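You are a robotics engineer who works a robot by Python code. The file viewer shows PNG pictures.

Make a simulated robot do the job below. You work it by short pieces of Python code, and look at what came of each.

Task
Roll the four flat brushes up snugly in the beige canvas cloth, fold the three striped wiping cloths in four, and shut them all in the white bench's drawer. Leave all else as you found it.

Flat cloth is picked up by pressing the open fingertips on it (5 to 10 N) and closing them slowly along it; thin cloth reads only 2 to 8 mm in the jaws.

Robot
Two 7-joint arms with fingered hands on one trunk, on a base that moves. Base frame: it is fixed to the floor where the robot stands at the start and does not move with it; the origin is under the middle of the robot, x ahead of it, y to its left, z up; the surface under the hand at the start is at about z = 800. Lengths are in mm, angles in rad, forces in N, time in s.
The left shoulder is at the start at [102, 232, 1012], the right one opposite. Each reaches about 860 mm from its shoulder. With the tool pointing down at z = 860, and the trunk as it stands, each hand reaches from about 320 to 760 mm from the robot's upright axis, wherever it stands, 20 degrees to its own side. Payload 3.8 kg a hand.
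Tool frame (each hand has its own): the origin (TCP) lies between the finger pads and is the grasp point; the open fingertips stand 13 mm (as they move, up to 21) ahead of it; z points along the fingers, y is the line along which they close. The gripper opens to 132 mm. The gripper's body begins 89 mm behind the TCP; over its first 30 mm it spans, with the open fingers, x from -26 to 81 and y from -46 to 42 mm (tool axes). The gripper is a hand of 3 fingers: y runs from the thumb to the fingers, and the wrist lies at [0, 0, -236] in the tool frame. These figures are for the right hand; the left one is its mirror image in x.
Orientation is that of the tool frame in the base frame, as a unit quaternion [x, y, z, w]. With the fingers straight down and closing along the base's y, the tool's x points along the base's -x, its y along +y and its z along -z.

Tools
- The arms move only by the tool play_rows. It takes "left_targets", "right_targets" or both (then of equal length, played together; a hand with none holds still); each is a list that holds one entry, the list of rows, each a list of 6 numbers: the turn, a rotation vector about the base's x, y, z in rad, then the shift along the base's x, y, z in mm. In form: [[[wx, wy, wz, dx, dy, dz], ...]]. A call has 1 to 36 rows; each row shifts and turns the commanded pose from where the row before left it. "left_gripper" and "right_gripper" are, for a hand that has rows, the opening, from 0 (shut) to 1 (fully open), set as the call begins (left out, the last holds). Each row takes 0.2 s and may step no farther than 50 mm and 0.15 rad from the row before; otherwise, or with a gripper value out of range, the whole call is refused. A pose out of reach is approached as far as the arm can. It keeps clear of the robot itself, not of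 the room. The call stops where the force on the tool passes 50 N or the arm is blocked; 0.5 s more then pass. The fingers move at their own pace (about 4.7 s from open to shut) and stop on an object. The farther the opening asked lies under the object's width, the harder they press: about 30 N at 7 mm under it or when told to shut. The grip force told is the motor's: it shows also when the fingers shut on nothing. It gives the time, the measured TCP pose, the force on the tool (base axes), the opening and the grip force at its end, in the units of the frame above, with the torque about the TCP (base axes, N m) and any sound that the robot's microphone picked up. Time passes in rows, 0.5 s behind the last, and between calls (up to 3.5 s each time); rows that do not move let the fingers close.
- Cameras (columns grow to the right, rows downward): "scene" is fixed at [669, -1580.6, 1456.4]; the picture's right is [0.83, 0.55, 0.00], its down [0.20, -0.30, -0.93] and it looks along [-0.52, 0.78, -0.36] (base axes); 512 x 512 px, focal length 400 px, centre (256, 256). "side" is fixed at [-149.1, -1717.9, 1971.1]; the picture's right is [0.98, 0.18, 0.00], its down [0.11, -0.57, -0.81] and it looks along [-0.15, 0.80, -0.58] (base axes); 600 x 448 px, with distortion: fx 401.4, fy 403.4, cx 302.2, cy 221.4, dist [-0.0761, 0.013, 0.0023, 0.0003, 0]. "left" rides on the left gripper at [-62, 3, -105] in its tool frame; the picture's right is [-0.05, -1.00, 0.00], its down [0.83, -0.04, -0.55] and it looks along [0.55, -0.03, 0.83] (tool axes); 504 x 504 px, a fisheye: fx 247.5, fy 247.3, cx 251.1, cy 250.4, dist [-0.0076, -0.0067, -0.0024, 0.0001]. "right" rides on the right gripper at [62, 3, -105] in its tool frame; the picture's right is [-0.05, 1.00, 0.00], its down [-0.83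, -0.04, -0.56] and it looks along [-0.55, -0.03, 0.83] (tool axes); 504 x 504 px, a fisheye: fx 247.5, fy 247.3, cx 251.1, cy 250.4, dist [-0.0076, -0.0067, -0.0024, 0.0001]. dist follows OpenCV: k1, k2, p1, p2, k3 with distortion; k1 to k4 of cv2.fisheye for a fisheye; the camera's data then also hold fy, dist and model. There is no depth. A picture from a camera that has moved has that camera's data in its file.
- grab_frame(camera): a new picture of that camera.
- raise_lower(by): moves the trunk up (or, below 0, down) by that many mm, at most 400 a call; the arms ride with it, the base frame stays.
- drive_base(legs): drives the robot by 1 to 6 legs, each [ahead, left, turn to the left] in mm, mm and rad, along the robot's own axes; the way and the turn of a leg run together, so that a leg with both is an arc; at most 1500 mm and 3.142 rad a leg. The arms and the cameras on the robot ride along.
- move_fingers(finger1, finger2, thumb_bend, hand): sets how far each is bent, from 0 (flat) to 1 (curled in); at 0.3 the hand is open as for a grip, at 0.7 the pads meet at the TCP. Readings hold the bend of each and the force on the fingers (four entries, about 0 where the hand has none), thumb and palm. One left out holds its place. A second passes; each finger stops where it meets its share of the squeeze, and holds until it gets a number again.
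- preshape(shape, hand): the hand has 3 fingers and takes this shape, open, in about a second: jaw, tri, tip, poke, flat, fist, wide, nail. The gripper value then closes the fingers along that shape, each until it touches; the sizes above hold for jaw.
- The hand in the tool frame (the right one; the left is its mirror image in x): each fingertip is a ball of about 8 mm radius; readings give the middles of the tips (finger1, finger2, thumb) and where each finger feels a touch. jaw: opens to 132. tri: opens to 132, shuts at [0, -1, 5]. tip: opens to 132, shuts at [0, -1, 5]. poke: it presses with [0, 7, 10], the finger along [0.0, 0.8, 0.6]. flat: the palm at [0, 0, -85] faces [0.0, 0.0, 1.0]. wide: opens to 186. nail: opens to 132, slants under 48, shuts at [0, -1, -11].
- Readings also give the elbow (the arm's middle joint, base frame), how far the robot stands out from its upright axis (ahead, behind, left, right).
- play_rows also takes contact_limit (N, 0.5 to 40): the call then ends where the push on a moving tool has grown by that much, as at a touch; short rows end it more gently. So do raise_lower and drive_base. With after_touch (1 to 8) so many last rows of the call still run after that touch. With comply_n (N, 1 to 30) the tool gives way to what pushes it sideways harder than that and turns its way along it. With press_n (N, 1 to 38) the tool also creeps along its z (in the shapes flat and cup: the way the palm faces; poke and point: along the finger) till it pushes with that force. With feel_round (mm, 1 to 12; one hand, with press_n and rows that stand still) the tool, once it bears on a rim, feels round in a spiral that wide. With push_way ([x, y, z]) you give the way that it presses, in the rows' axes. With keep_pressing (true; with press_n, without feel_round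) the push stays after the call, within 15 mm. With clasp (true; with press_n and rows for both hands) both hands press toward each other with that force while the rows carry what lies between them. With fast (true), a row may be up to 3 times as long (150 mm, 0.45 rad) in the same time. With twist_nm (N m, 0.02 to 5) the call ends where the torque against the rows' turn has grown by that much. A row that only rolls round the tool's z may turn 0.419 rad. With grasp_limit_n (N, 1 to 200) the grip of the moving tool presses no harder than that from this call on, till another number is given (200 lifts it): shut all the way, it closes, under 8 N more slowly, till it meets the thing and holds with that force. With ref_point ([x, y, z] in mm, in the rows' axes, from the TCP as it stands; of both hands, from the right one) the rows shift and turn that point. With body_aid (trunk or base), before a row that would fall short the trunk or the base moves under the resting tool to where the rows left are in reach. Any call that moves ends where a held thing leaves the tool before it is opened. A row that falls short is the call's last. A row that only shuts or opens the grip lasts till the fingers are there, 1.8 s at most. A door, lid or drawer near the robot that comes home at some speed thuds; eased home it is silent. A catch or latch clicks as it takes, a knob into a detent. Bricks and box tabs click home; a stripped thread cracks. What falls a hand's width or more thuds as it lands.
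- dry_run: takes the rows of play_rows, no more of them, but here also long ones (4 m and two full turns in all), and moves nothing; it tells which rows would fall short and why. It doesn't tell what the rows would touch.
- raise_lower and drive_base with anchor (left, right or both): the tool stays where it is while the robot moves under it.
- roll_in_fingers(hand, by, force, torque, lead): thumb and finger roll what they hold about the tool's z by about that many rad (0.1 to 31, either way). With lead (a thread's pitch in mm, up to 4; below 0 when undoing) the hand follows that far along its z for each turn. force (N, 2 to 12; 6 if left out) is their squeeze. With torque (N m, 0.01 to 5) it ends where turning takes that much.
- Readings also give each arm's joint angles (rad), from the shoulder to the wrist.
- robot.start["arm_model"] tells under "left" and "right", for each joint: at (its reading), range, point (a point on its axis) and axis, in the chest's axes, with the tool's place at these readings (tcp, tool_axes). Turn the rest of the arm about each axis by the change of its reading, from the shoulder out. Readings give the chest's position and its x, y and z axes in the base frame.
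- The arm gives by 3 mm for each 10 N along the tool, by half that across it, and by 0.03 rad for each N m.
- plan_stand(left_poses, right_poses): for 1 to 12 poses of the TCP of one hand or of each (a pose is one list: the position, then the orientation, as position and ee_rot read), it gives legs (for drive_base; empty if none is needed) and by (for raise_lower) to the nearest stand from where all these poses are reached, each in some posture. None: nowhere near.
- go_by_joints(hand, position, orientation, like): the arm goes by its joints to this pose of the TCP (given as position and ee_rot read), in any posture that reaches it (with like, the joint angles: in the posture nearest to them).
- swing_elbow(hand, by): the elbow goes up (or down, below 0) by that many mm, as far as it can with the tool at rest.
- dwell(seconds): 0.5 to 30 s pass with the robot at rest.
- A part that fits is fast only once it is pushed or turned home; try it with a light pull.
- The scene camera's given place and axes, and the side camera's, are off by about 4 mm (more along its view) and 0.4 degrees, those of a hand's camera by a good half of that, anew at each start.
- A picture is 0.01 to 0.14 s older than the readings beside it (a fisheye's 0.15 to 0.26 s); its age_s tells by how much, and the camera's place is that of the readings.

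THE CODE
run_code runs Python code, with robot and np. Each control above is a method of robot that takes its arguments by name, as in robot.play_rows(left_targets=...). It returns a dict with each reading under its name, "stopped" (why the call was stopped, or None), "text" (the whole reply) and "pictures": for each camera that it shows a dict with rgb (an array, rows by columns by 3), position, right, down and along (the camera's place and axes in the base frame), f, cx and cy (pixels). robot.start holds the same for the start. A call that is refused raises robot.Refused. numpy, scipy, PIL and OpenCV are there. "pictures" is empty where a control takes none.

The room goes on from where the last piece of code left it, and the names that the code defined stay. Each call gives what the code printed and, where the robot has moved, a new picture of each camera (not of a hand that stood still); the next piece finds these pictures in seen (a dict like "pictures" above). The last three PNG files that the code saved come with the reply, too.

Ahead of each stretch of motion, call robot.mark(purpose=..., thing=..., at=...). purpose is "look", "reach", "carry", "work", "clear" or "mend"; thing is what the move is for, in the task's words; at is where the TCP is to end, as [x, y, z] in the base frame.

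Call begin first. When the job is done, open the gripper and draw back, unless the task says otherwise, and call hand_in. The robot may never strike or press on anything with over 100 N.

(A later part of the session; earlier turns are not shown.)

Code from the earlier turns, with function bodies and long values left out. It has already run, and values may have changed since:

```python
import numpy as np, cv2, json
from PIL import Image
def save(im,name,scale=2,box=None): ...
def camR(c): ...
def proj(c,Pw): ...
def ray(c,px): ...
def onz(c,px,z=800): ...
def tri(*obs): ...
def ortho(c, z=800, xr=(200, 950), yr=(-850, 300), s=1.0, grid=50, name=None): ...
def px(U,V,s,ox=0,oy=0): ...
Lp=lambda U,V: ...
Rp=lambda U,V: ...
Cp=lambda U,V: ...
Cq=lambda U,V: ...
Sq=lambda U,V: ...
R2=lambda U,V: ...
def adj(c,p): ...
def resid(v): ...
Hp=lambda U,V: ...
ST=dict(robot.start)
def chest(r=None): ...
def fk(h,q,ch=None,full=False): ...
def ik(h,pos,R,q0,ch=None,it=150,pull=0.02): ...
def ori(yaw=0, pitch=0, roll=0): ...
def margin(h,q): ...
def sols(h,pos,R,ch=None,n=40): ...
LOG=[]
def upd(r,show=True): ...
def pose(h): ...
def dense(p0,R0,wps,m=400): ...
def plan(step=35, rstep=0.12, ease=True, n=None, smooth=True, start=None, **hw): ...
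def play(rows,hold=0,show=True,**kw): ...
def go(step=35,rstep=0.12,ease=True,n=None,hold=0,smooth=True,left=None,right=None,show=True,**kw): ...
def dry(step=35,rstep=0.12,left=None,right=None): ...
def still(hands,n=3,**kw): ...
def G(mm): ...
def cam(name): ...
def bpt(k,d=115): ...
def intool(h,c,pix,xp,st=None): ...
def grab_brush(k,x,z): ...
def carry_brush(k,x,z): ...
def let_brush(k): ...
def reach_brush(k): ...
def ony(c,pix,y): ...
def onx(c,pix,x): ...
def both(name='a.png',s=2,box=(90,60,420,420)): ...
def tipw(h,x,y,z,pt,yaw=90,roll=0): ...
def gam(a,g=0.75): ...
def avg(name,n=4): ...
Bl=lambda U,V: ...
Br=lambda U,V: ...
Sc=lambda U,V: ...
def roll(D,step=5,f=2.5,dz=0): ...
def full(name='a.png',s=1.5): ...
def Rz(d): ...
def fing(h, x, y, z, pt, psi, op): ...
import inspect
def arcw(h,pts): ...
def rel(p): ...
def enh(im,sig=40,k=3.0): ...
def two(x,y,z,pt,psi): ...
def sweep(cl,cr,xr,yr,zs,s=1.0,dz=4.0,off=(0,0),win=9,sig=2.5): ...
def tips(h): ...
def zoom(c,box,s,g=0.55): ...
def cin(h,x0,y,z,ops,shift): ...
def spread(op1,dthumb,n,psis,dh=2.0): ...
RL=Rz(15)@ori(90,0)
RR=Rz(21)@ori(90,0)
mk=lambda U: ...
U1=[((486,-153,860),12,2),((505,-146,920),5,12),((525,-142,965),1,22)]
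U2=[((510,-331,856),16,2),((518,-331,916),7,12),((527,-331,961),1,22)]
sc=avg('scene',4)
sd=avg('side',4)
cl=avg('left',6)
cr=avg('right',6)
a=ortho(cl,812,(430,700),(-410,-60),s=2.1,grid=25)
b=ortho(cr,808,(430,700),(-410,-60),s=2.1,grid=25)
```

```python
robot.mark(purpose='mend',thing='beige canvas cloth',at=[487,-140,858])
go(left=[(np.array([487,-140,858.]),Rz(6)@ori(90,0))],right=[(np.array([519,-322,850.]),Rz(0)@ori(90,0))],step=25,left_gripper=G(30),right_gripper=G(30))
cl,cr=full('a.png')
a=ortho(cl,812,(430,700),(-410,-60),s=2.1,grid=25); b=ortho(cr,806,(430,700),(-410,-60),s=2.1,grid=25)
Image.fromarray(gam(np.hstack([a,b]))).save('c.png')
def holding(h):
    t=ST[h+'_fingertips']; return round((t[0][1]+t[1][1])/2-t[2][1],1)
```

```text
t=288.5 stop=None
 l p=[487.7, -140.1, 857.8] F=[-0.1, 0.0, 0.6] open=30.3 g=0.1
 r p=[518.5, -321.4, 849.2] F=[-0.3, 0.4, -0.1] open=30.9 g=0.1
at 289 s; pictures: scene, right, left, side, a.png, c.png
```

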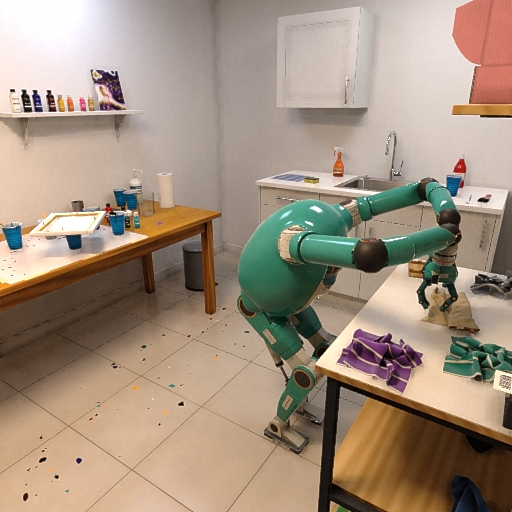

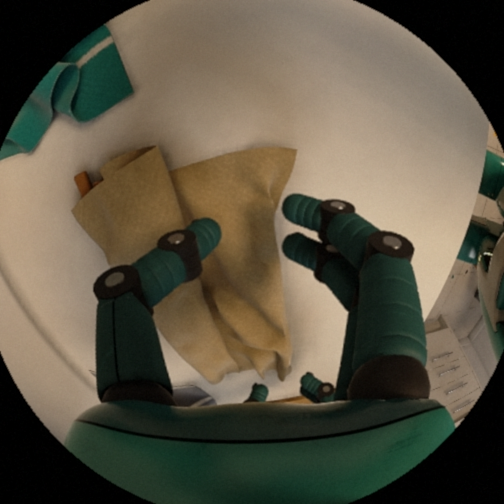

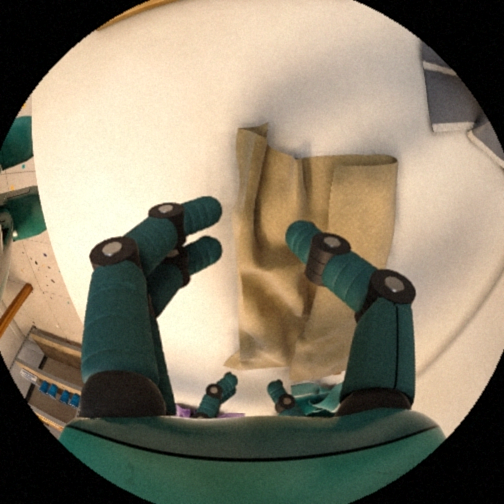

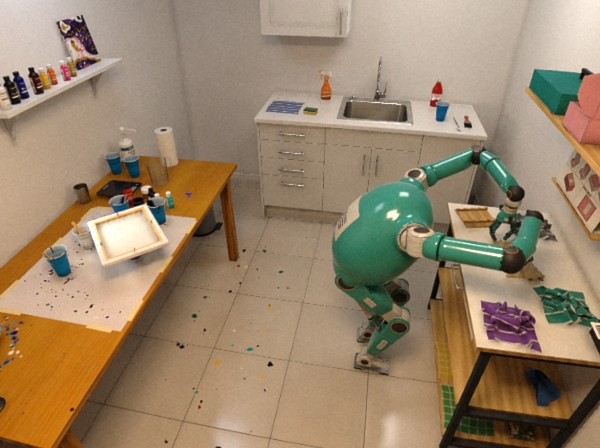

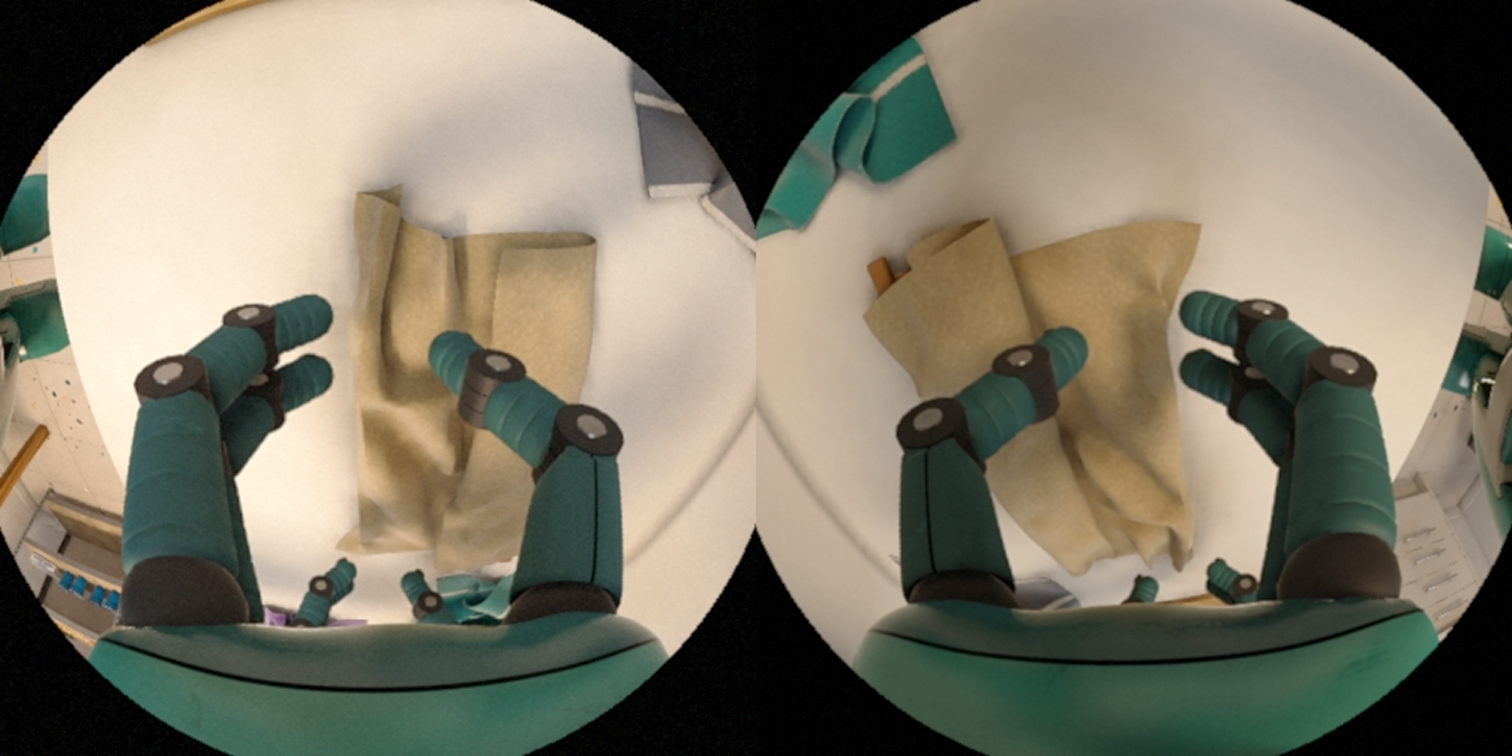

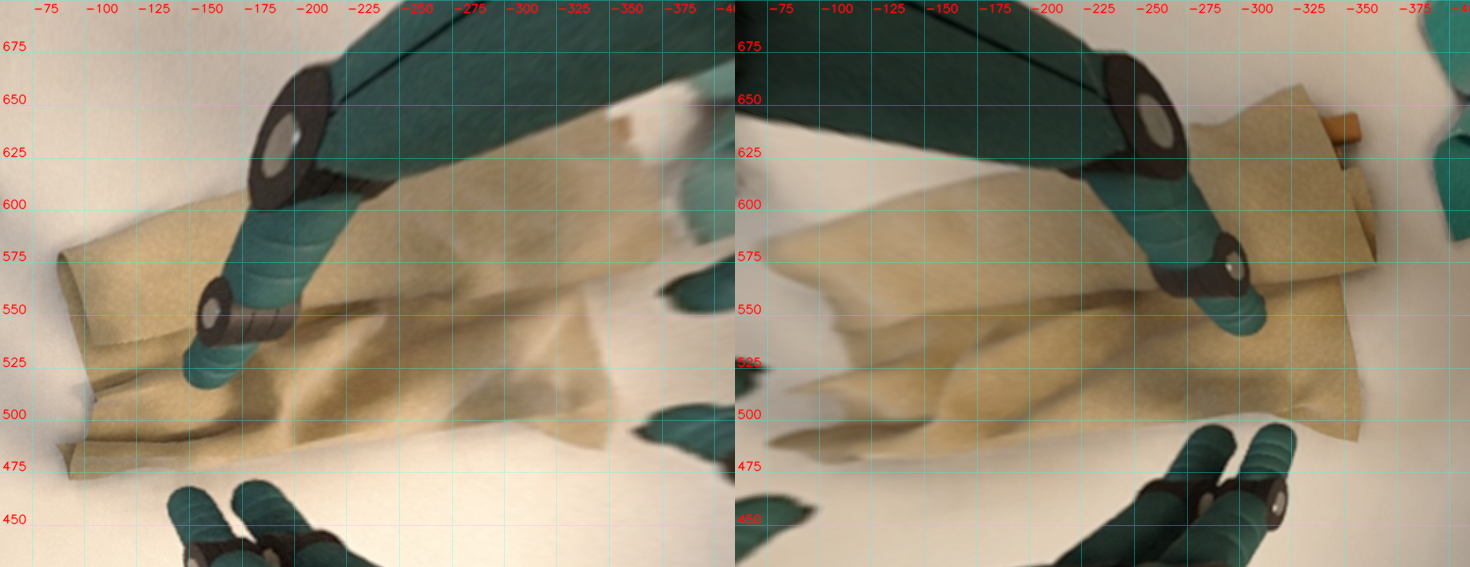

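```python
go(left=[(np.array([484.5,-138,823.5]),Rz(5)@ori(90,0))],right=[(np.array([526.5,-316,819.5]),Rz(3)@ori(90,0))],step=14,left_gripper=G(24))
still(['left','right'],4,press_n=6)
still(['left','right'],7,press_n=6,left_gripper=0,right_gripper=0,grasp_limit_n=25)
print(holding('left'),holding('right'),ST['left_fingertips'],ST['right_fingertips'])
if min(holding('left'),holding('right'))>7:
    robot.mark(purpose='mend',thing='beige canvas cloth',at=[525,-139,965])
    U1=[((490,-138,860),4,2),((508,-138,920),2,12),((525,-138,965),0,22)]; U2=[((526,-316,856),3,2),((526,-318,916),2,12),((527,-320,961),0,22)]
    go(left=mk(U1),right=mk(U2),step=15)
    print(holding('left'),holding('right'))
cl,cr=full('a.png')
sc=avg('scene',4); Image.fromarray(zoom(sc,(400,245,500,345),9,0.65)).save('b.png')
sd=avg('side',4); Image.fromarray(zoom(sd,(480,210,570,300),9,0.65)).save('c.png')
```

```text
t=289.8 stop=None
 l p=[484.2, -137.4, 823.1] F=[-0.4, 0.1, 0.8] open=22.6 g=0.1
 r p=[526.6, -316.3, 820.1] F=[-0.4, 0.5, 0.1] open=30.9 g=0.0
t=290.9 stop=None
 l p=[484.4, -137.9, 820.1] F=[-0.4, 1.7, 6.7] open=23.5 g=0.0
 r p=[526.6, -316.2, 816.2] F=[-0.1, -0.5, 5.7] open=31.1 g=0.1
t=294.4 stop=None
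 l p=[485.3, -138.7, 821.6] F=[1.9, -1.0, 5.6] open=0.0 g=25.7
 r p=[526.3, -316.1, 816.8] F=[-1.4, 0.8, 7.6] open=0.0 g=25.1
11.5 10.8 [[-12.3, 4.3, 6.0], [11.3, 4.3, 6.0], [0.3, -7.2, 6.1]] [[11.8, 4.7, 4.8], [-12.3, 4.0, 5.9], [0.5, -6.4, 3.9]]
t=297.2 stop=None
 l p=[524.7, -137.2, 962.1] F=[0.1, -0.4, -0.2] open=0.0 g=24.5
 r p=[527.3, -320.3, 957.3] F=[-0.3, 0.7, -0.4] open=0.0 g=25.2
11.5 9.7
at 298 s; pictures: scene, right, left, side, a.png, b.png, c.png
```

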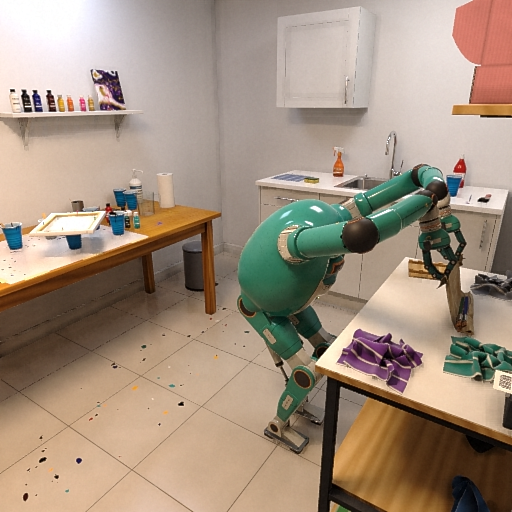

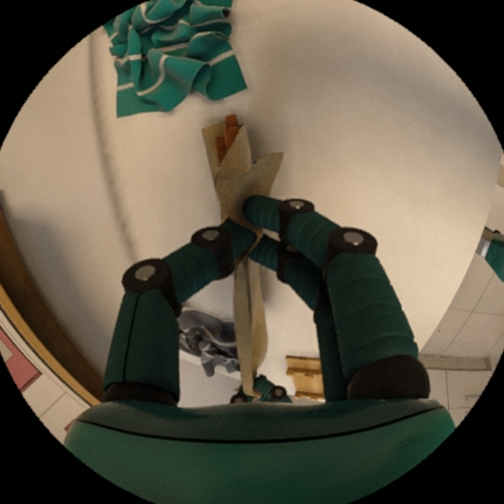

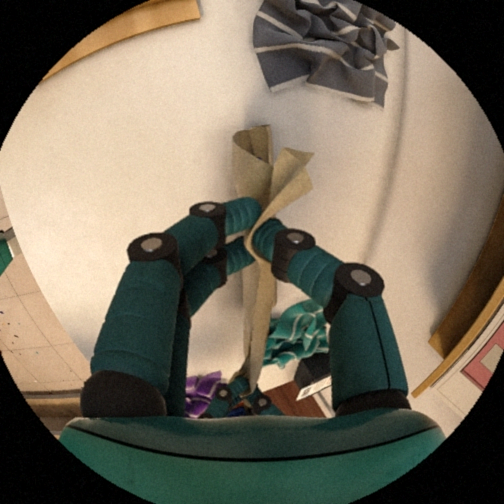

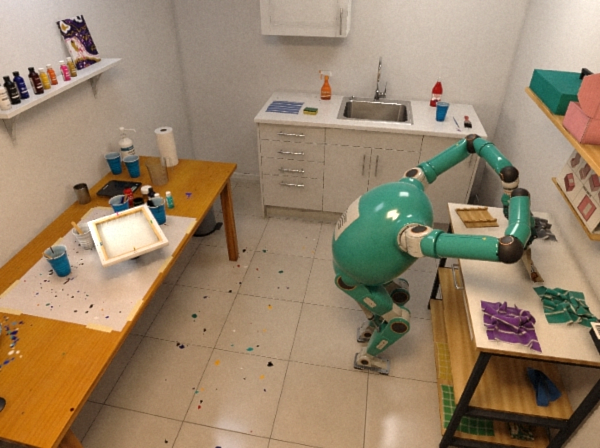

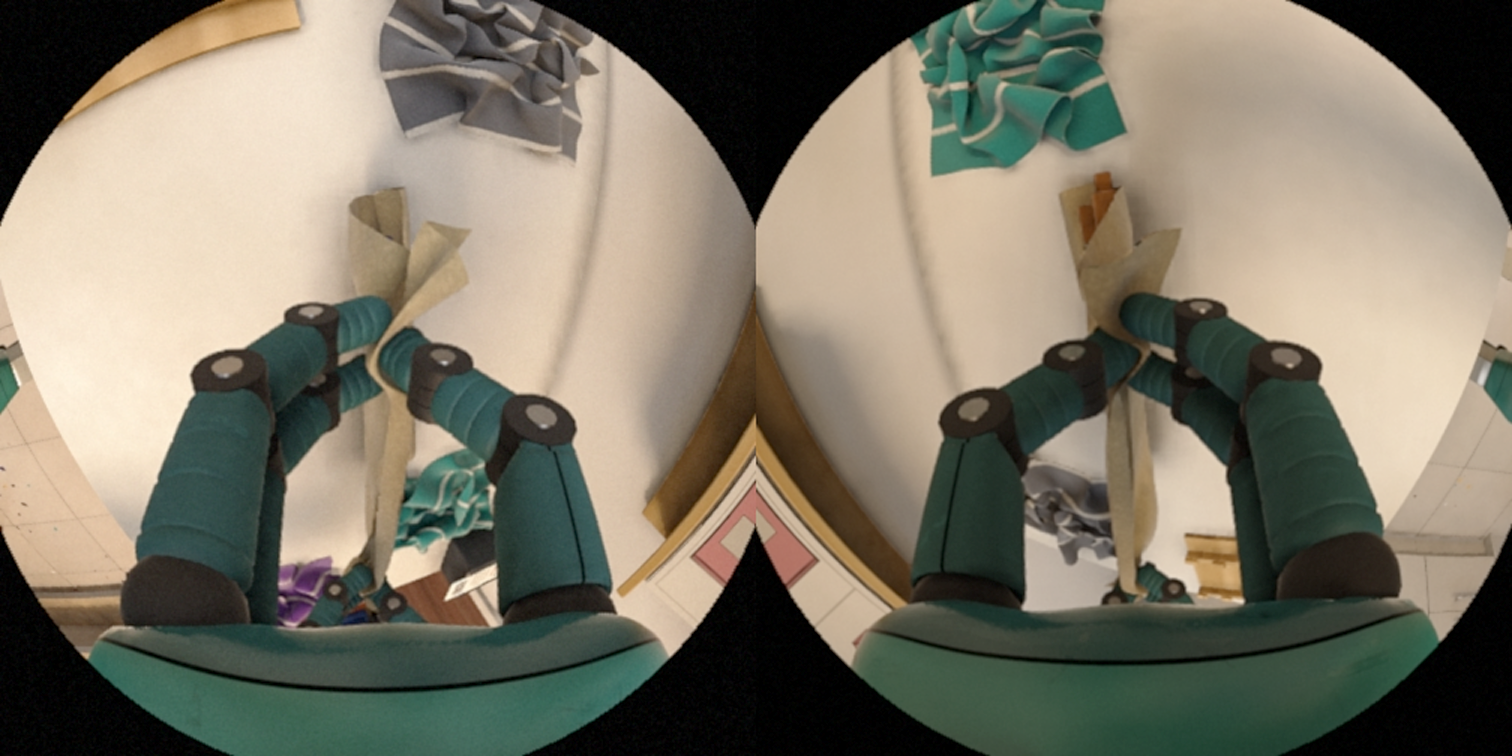

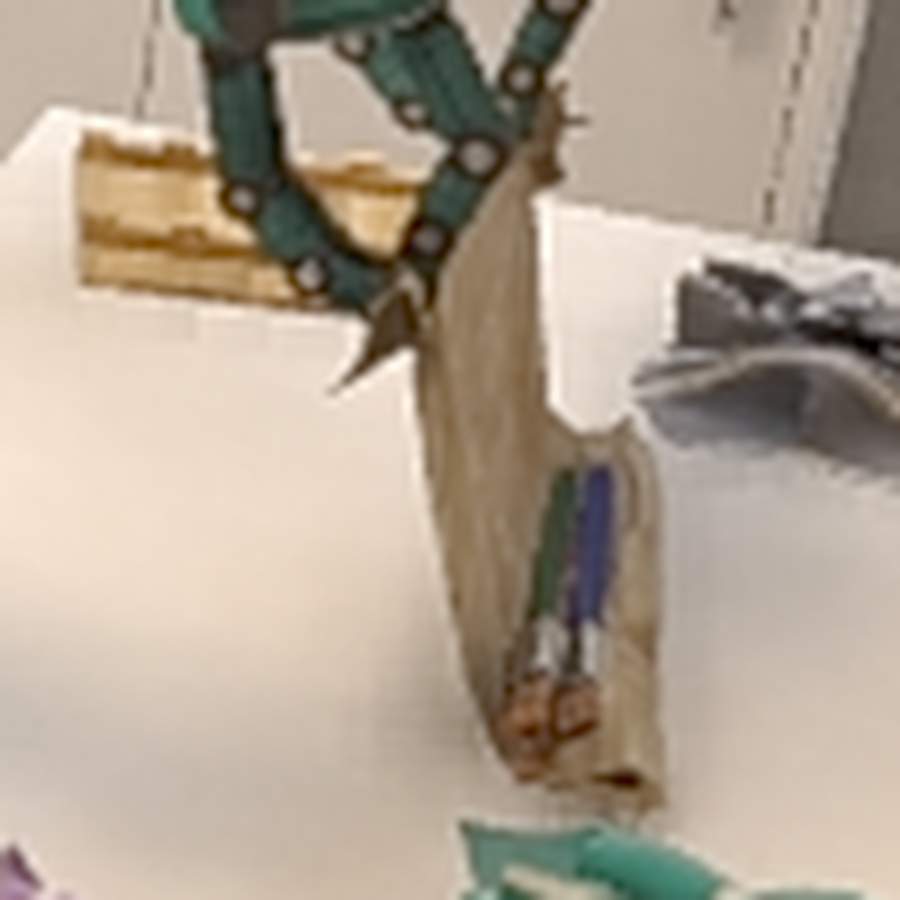

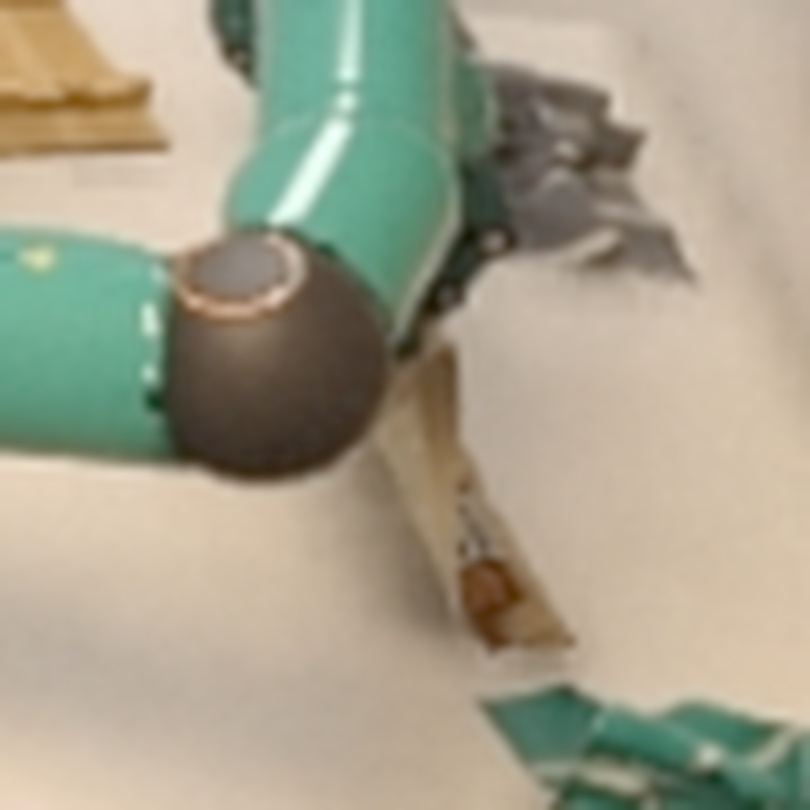

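```python
sc=avg('scene',16); a=zoom(sc,(445,290,485,340),18,0.7)
for x in range(540,641,20):
    for z in range(803,864,20):
        uv=proj(sc,np.array([x,-360.,z])); cv2.circle(a,(int((uv[0]-445+0.5)*18),int((uv[1]-290+0.5)*18)),2,(0,255,255),-1)
Image.fromarray(a).save('b.png')
cl=avg('left',10); cr=avg('right',10)
Image.fromarray(np.hstack([zoom(cl,(215,110,325,230),6.5,0.7),zoom(cr,(180,100,290,220),6.5,0.7)])).save('a.png')
a=ortho(cl,818,(500,640),(-410,-60),s=2.1,grid=25); b=ortho(cr,814,(500,640),(-410,-60),s=2.1,grid=25)
Image.fromarray(gam(np.hstack([a,b]))).save('c.png')
```

```text
at 298 s; pictures: b.png, a.png, c.png
```

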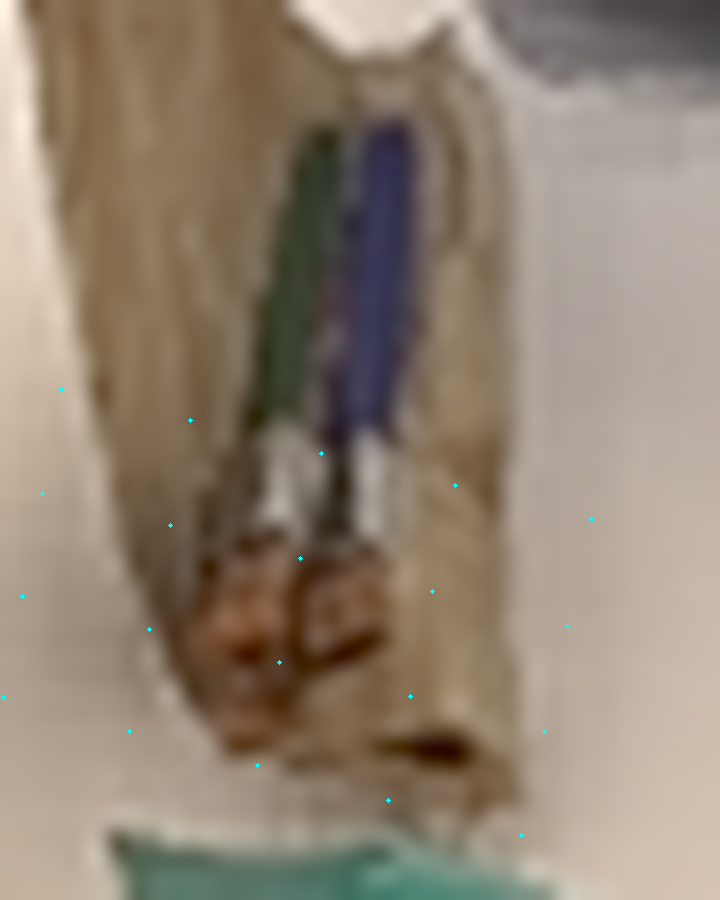

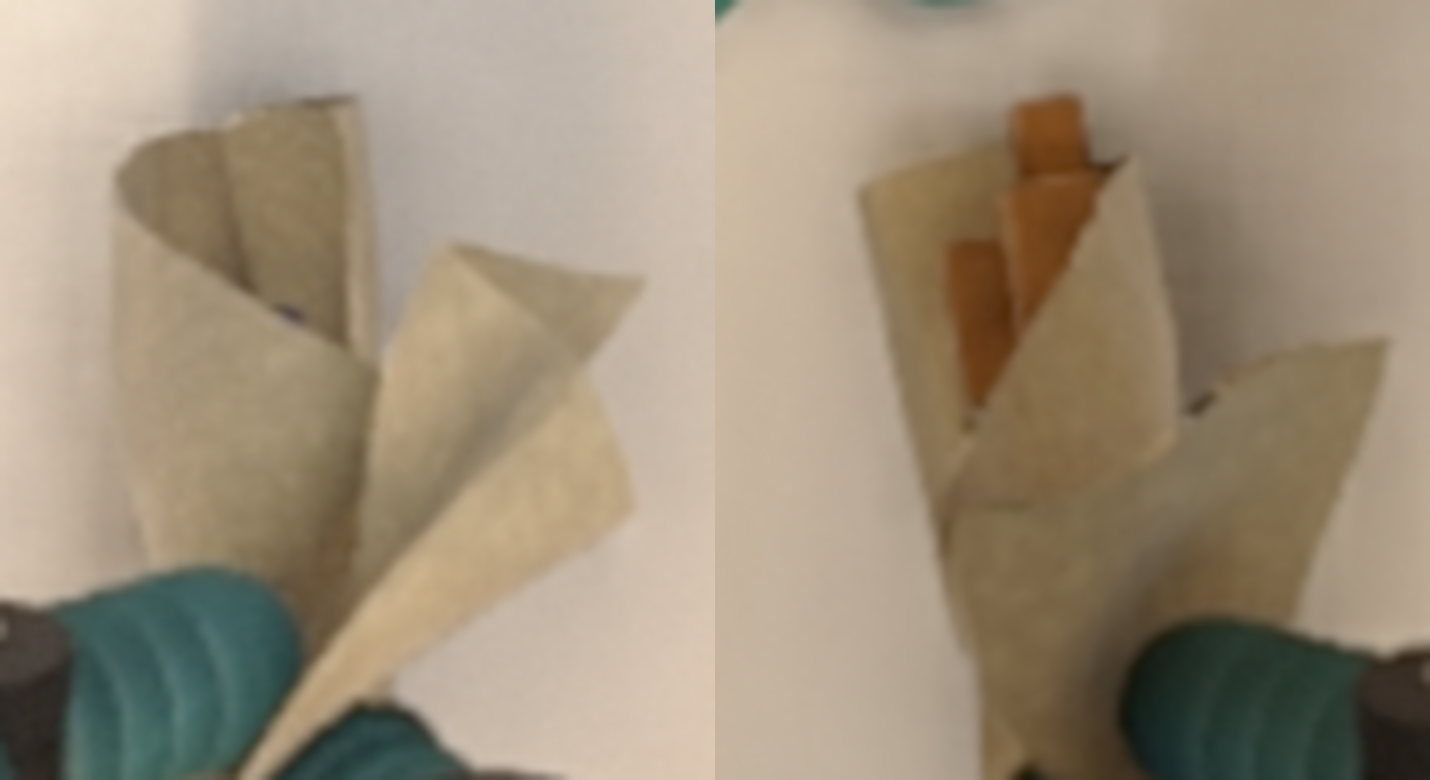

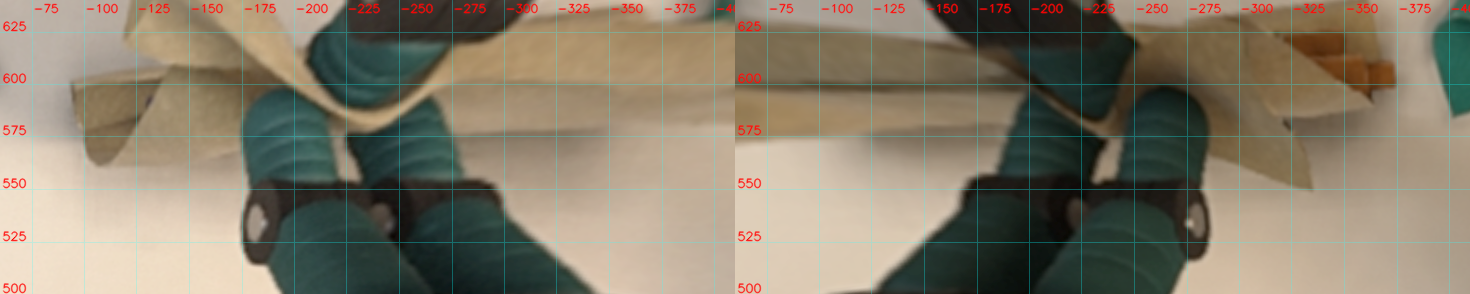

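```python
U1=[((560,-138,985),0,25),((585,-138,1012),0,28)]; U2=[((570,-320,981),0,25),((595,-320,1008),0,28)]
go(left=mk(U1),right=mk(U2),step=10)
print(holding('left'),holding('right'))
def views(n=6,box=(440,235,512,345),s=8,box2=(500,200,580,300)):
    sc=avg('scene',n); sd=avg('side',n)
    a=zoom(sc,box,s,0.7); b=zoom(sd,box2,s*(box[3]-box[1])/(box2[3]-box2[1]),0.7); h=min(a.shape[0],b.shape[0])
    Image.fromarray(np.hstack([a[:h],b[:h]])).save('b.png'); return sc,sd
sc,sd=views()
cl,cr=full('a.png')
```

```text
t=300.1 stop=None
 l p=[584.6, -138.1, 1011.7] F=[-0.3, 0.1, 0.1] open=0.0 g=25.2
 r p=[595.2, -320.7, 1008.5] F=[-0.2, 0.4, -0.4] open=0.0 g=24.9
11.5 9.7
at 301 s; pictures: scene, right, left, side, b.png, a.png
```

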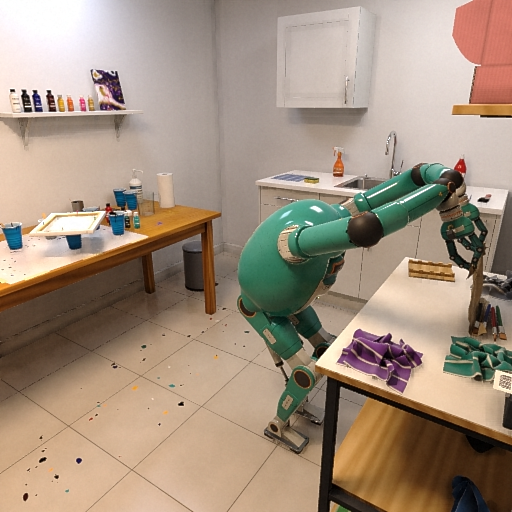

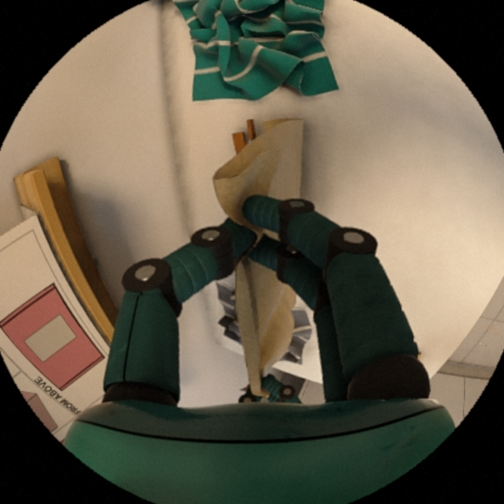

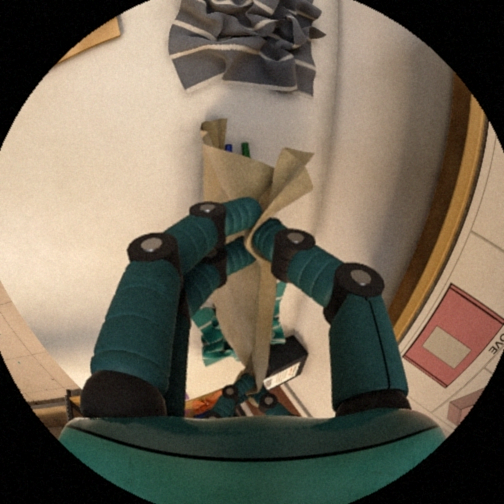

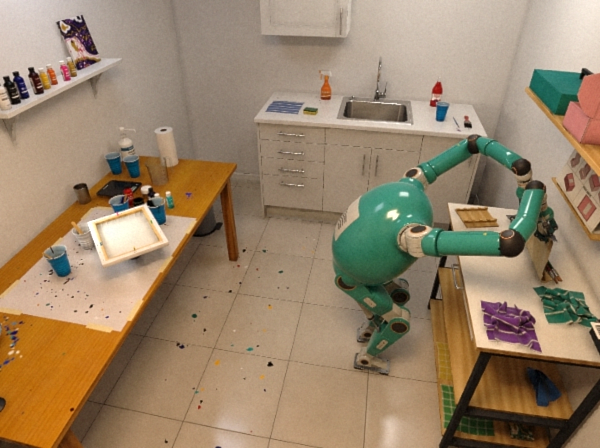

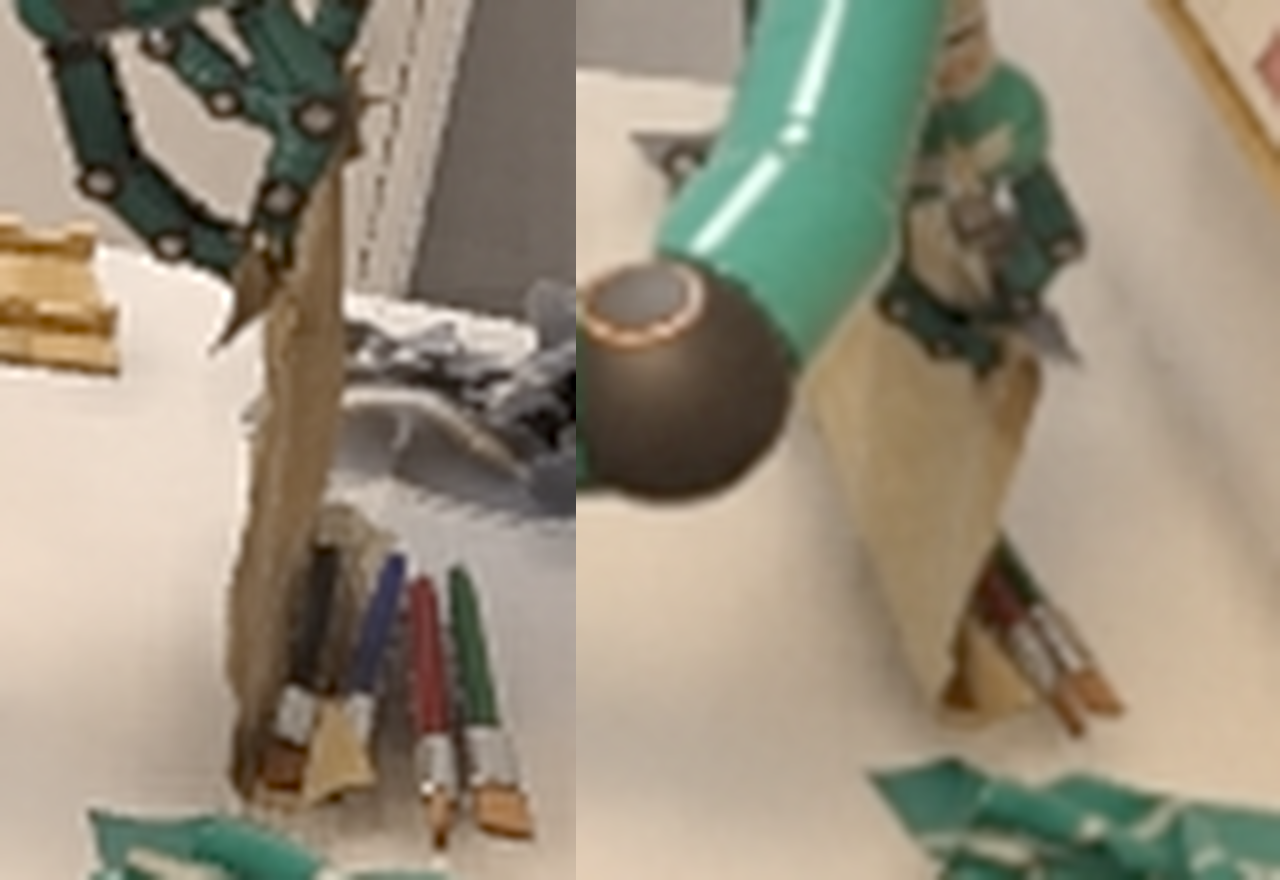

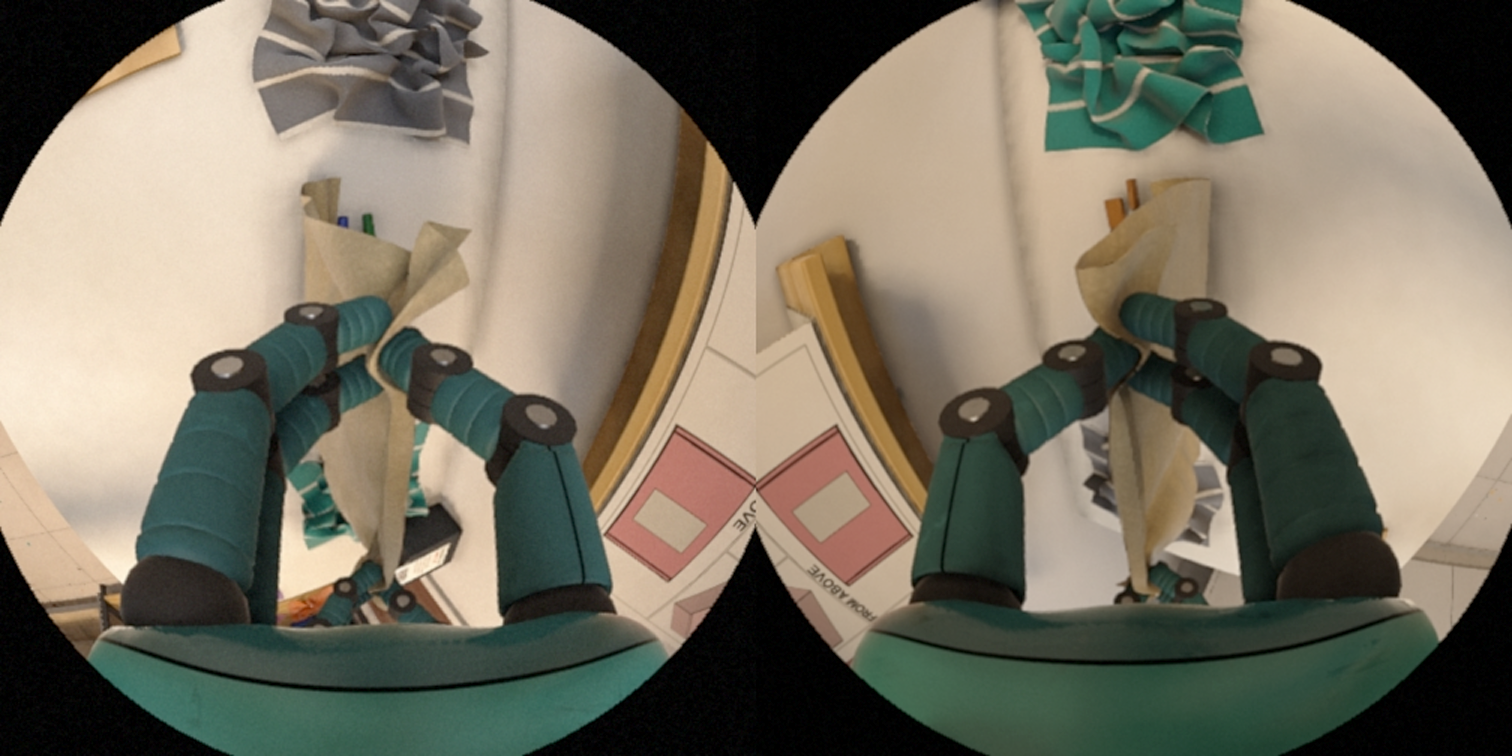

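```python
U1=[((600,-138,1060),0,34),((605,-138,1128),0,42)]; U2=[((602,-320,1056),0,34),((605,-320,1124),0,42)]
dry(left=mk(U1),right=mk(U2),step=12)
go(left=mk(U1),right=mk(U2),step=11)
print(holding('left'),holding('right'),ST['left_elbow'],ST['right_elbow'])
sc,sd=views(box=(440,205,512,345),s=6.5,box2=(500,180,580,300))
cl,cr=full('a.png')
```

```text
12 rows: every row is in reach
left fingertips at the last pose, as now bent (base frame): [[605.0, -126.0, 1120.0], [606.0, -150.0, 1121.0], [614.0, -138.0, 1128.0]]
right fingertips at the last pose, as now bent (base frame): [[606.0, -331.0, 1116.0], [606.0, -307.0, 1117.0], [613.0, -319.0, 1125.0]]
t=303.7 stop=None
 l p=[604.7, -137.9, 1128.2] F=[0.3, -0.4, 0.3] open=0.0 g=25.3
 r p=[605.1, -319.7, 1123.7] F=[-0.3, 0.3, -0.5] open=0.0 g=24.8
12.1 9.7 [330.1, 117.0, 1197.1] [331.1, -569.0, 1183.8]
at 304 s; pictures: scene, right, left, side, b.png, a.png
```

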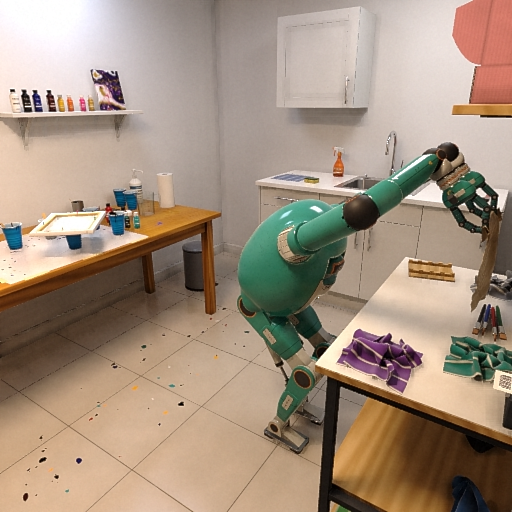

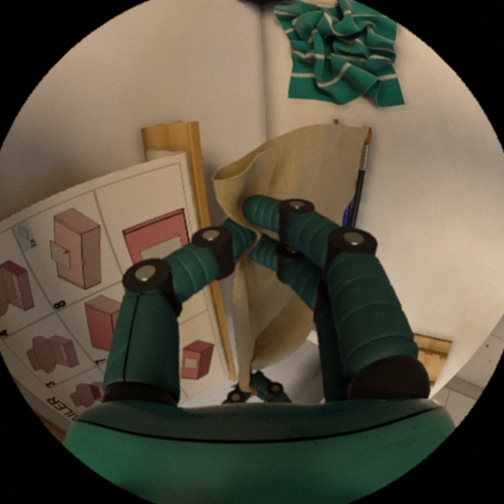

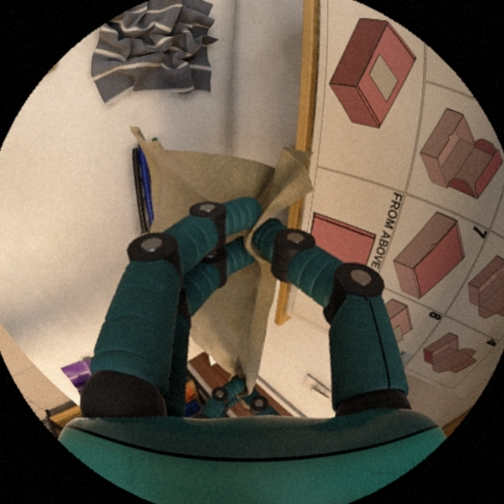

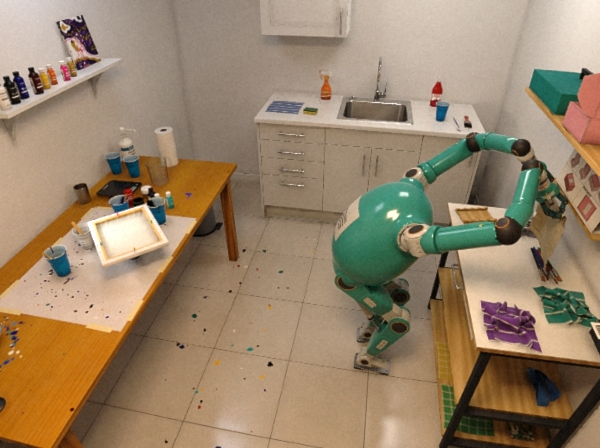

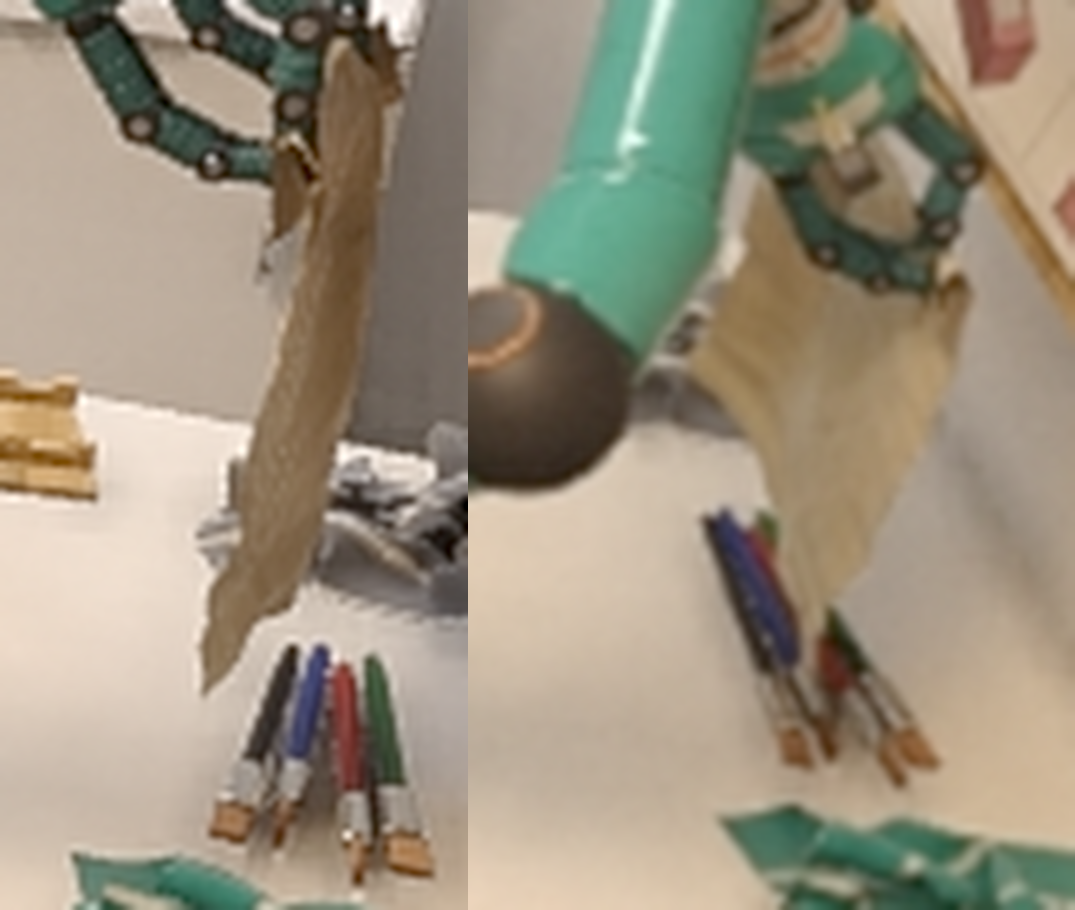

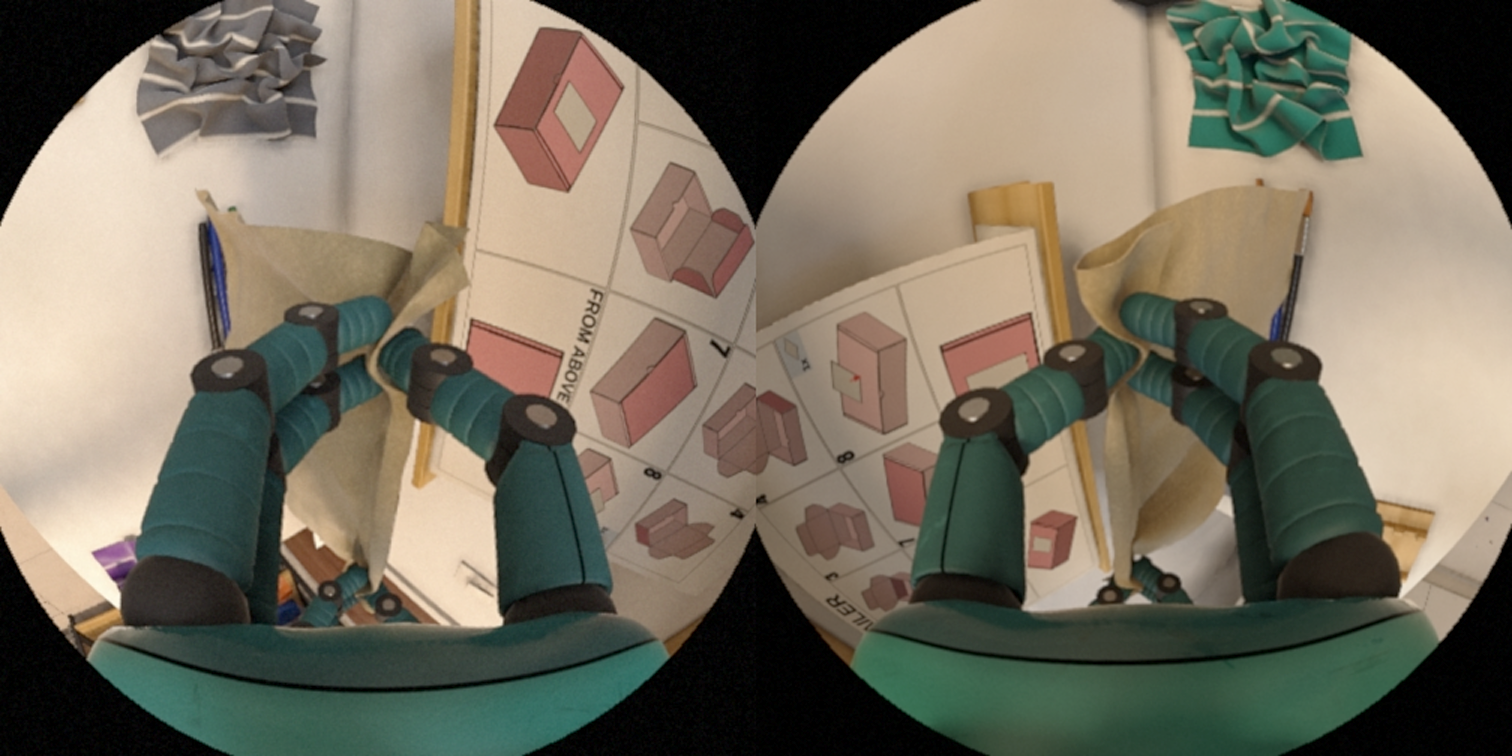

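```python
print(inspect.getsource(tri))
sc=avg('scene',10); sd=avg('side',10)
s2=6.5*140/120
P1=lambda U,V:(U/6.5+440-0.5,V/6.5+205-0.5); P2=lambda U,V:((U-468)/s2+500-0.5,V/s2+180-0.5)
print('corner',tri([sc,sd],[P1(205,692),P2(812,660)]))
for nm,a,b in[('black head',(228,838),(797,765)),('black end',(293,648),(707,520)),('blue head',(281,845),(832,757)),('blue end',(320,648),(722,512)),('red head',(359,882),(901,783)),('green head',(411,872),(925,765)),('green end',(372,657),(764,513))]:
    print(nm,onz(sc,P1(*a),808).round(),onz(sd,P2(*b),808).round())
print('red end',onz(sc,P1(345,665),808).round())
```

```text
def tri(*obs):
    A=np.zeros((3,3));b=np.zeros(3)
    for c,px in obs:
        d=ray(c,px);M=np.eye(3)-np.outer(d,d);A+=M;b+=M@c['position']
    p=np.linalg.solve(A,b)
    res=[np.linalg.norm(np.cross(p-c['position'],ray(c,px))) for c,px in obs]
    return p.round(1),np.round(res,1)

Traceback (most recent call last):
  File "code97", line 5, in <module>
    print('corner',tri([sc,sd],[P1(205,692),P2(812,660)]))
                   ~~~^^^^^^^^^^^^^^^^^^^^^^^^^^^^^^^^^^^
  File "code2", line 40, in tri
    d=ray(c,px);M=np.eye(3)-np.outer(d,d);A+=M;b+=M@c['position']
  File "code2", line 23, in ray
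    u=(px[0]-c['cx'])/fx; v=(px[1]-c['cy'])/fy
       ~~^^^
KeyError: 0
at 304 s; pictures: none, as the robot has not moved
```

```python
print('corner',tri((sc,P1(205,692)),(sd,P2(812,660))))
for nm,a,b in[('black head',(228,838),(797,765)),('black end',(293,648),(707,520)),('blue head',(281,845),(832,757)),('blue end',(320,648),(722,512)),('red head',(359,882),(901,783)),('green head',(411,872),(925,765)),('green end',(372,657),(764,513))]:
    print(nm,onz(sc,P1(*a),808).round(),onz(sd,P2(*b),808).round())
print('red end',onz(sc,P1(345,665),808).round())
```

```text
corner (array([ 621.1, -348.1,  879.1]), array([3.2, 3.2]))
black head [ 641. -352.  808.] [ 639. -349.  808.]
black end [ 646. -126.  808.] [ 646. -130.  808.]
blue head [ 662. -346.  808.] [ 661. -338.  808.]
blue end [ 658. -118.  808.] [ 658. -120.  808.]
red head [ 695. -361.  808.] [ 695. -353.  808.]
green head [ 714. -339.  808.] [ 713. -336.  808.]
green end [ 682. -114.  808.] [ 685. -116.  808.]
red end [ 671. -132.  808.]
at 304 s; pictures: none, as the robot has not moved
```

```python
robot.mark(purpose='mend',thing='beige canvas cloth',at=[358,-138,821])
T=[(606,1075,38),(598,1045,34),(520,975,22),(430,895,8),(378,845,2),(358,824,0)]
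U1=[((x,-138,z),0,pt) for x,z,pt in T]; U2=[((x,-320,z-4),0,pt) for x,z,pt in T]
dry(left=mk(U1),right=mk(U2),step=22)
go(left=mk(U1),right=mk(U2),step=22)
print(holding('left'),holding('right'))
cl,cr=full('a.png')
sc,sd=views(box=(370,260,512,345),s=6,box2=(460,230,580,300))
```

```text
21 rows: every row is in reach
left fingertips at the last pose, as now bent (base frame): [[353.0, -126.0, 818.0], [354.0, -150.0, 818.0], [365.0, -138.0, 819.0]]
right fingertips at the last pose, as now bent (base frame): [[354.0, -331.0, 814.0], [355.0, -307.0, 814.0], [365.0, -319.0, 816.0]]
t=308.8 stop=None
 l p=[358.2, -138.0, 824.2] F=[0.2, -0.1, 0.8] open=0.0 g=25.1
 r p=[357.5, -319.4, 820.3] F=[-0.2, 0.5, 0.2] open=0.0 g=25.0
11.8 9.6
at 309 s; pictures: scene, right, left, side, a.png, b.png
```

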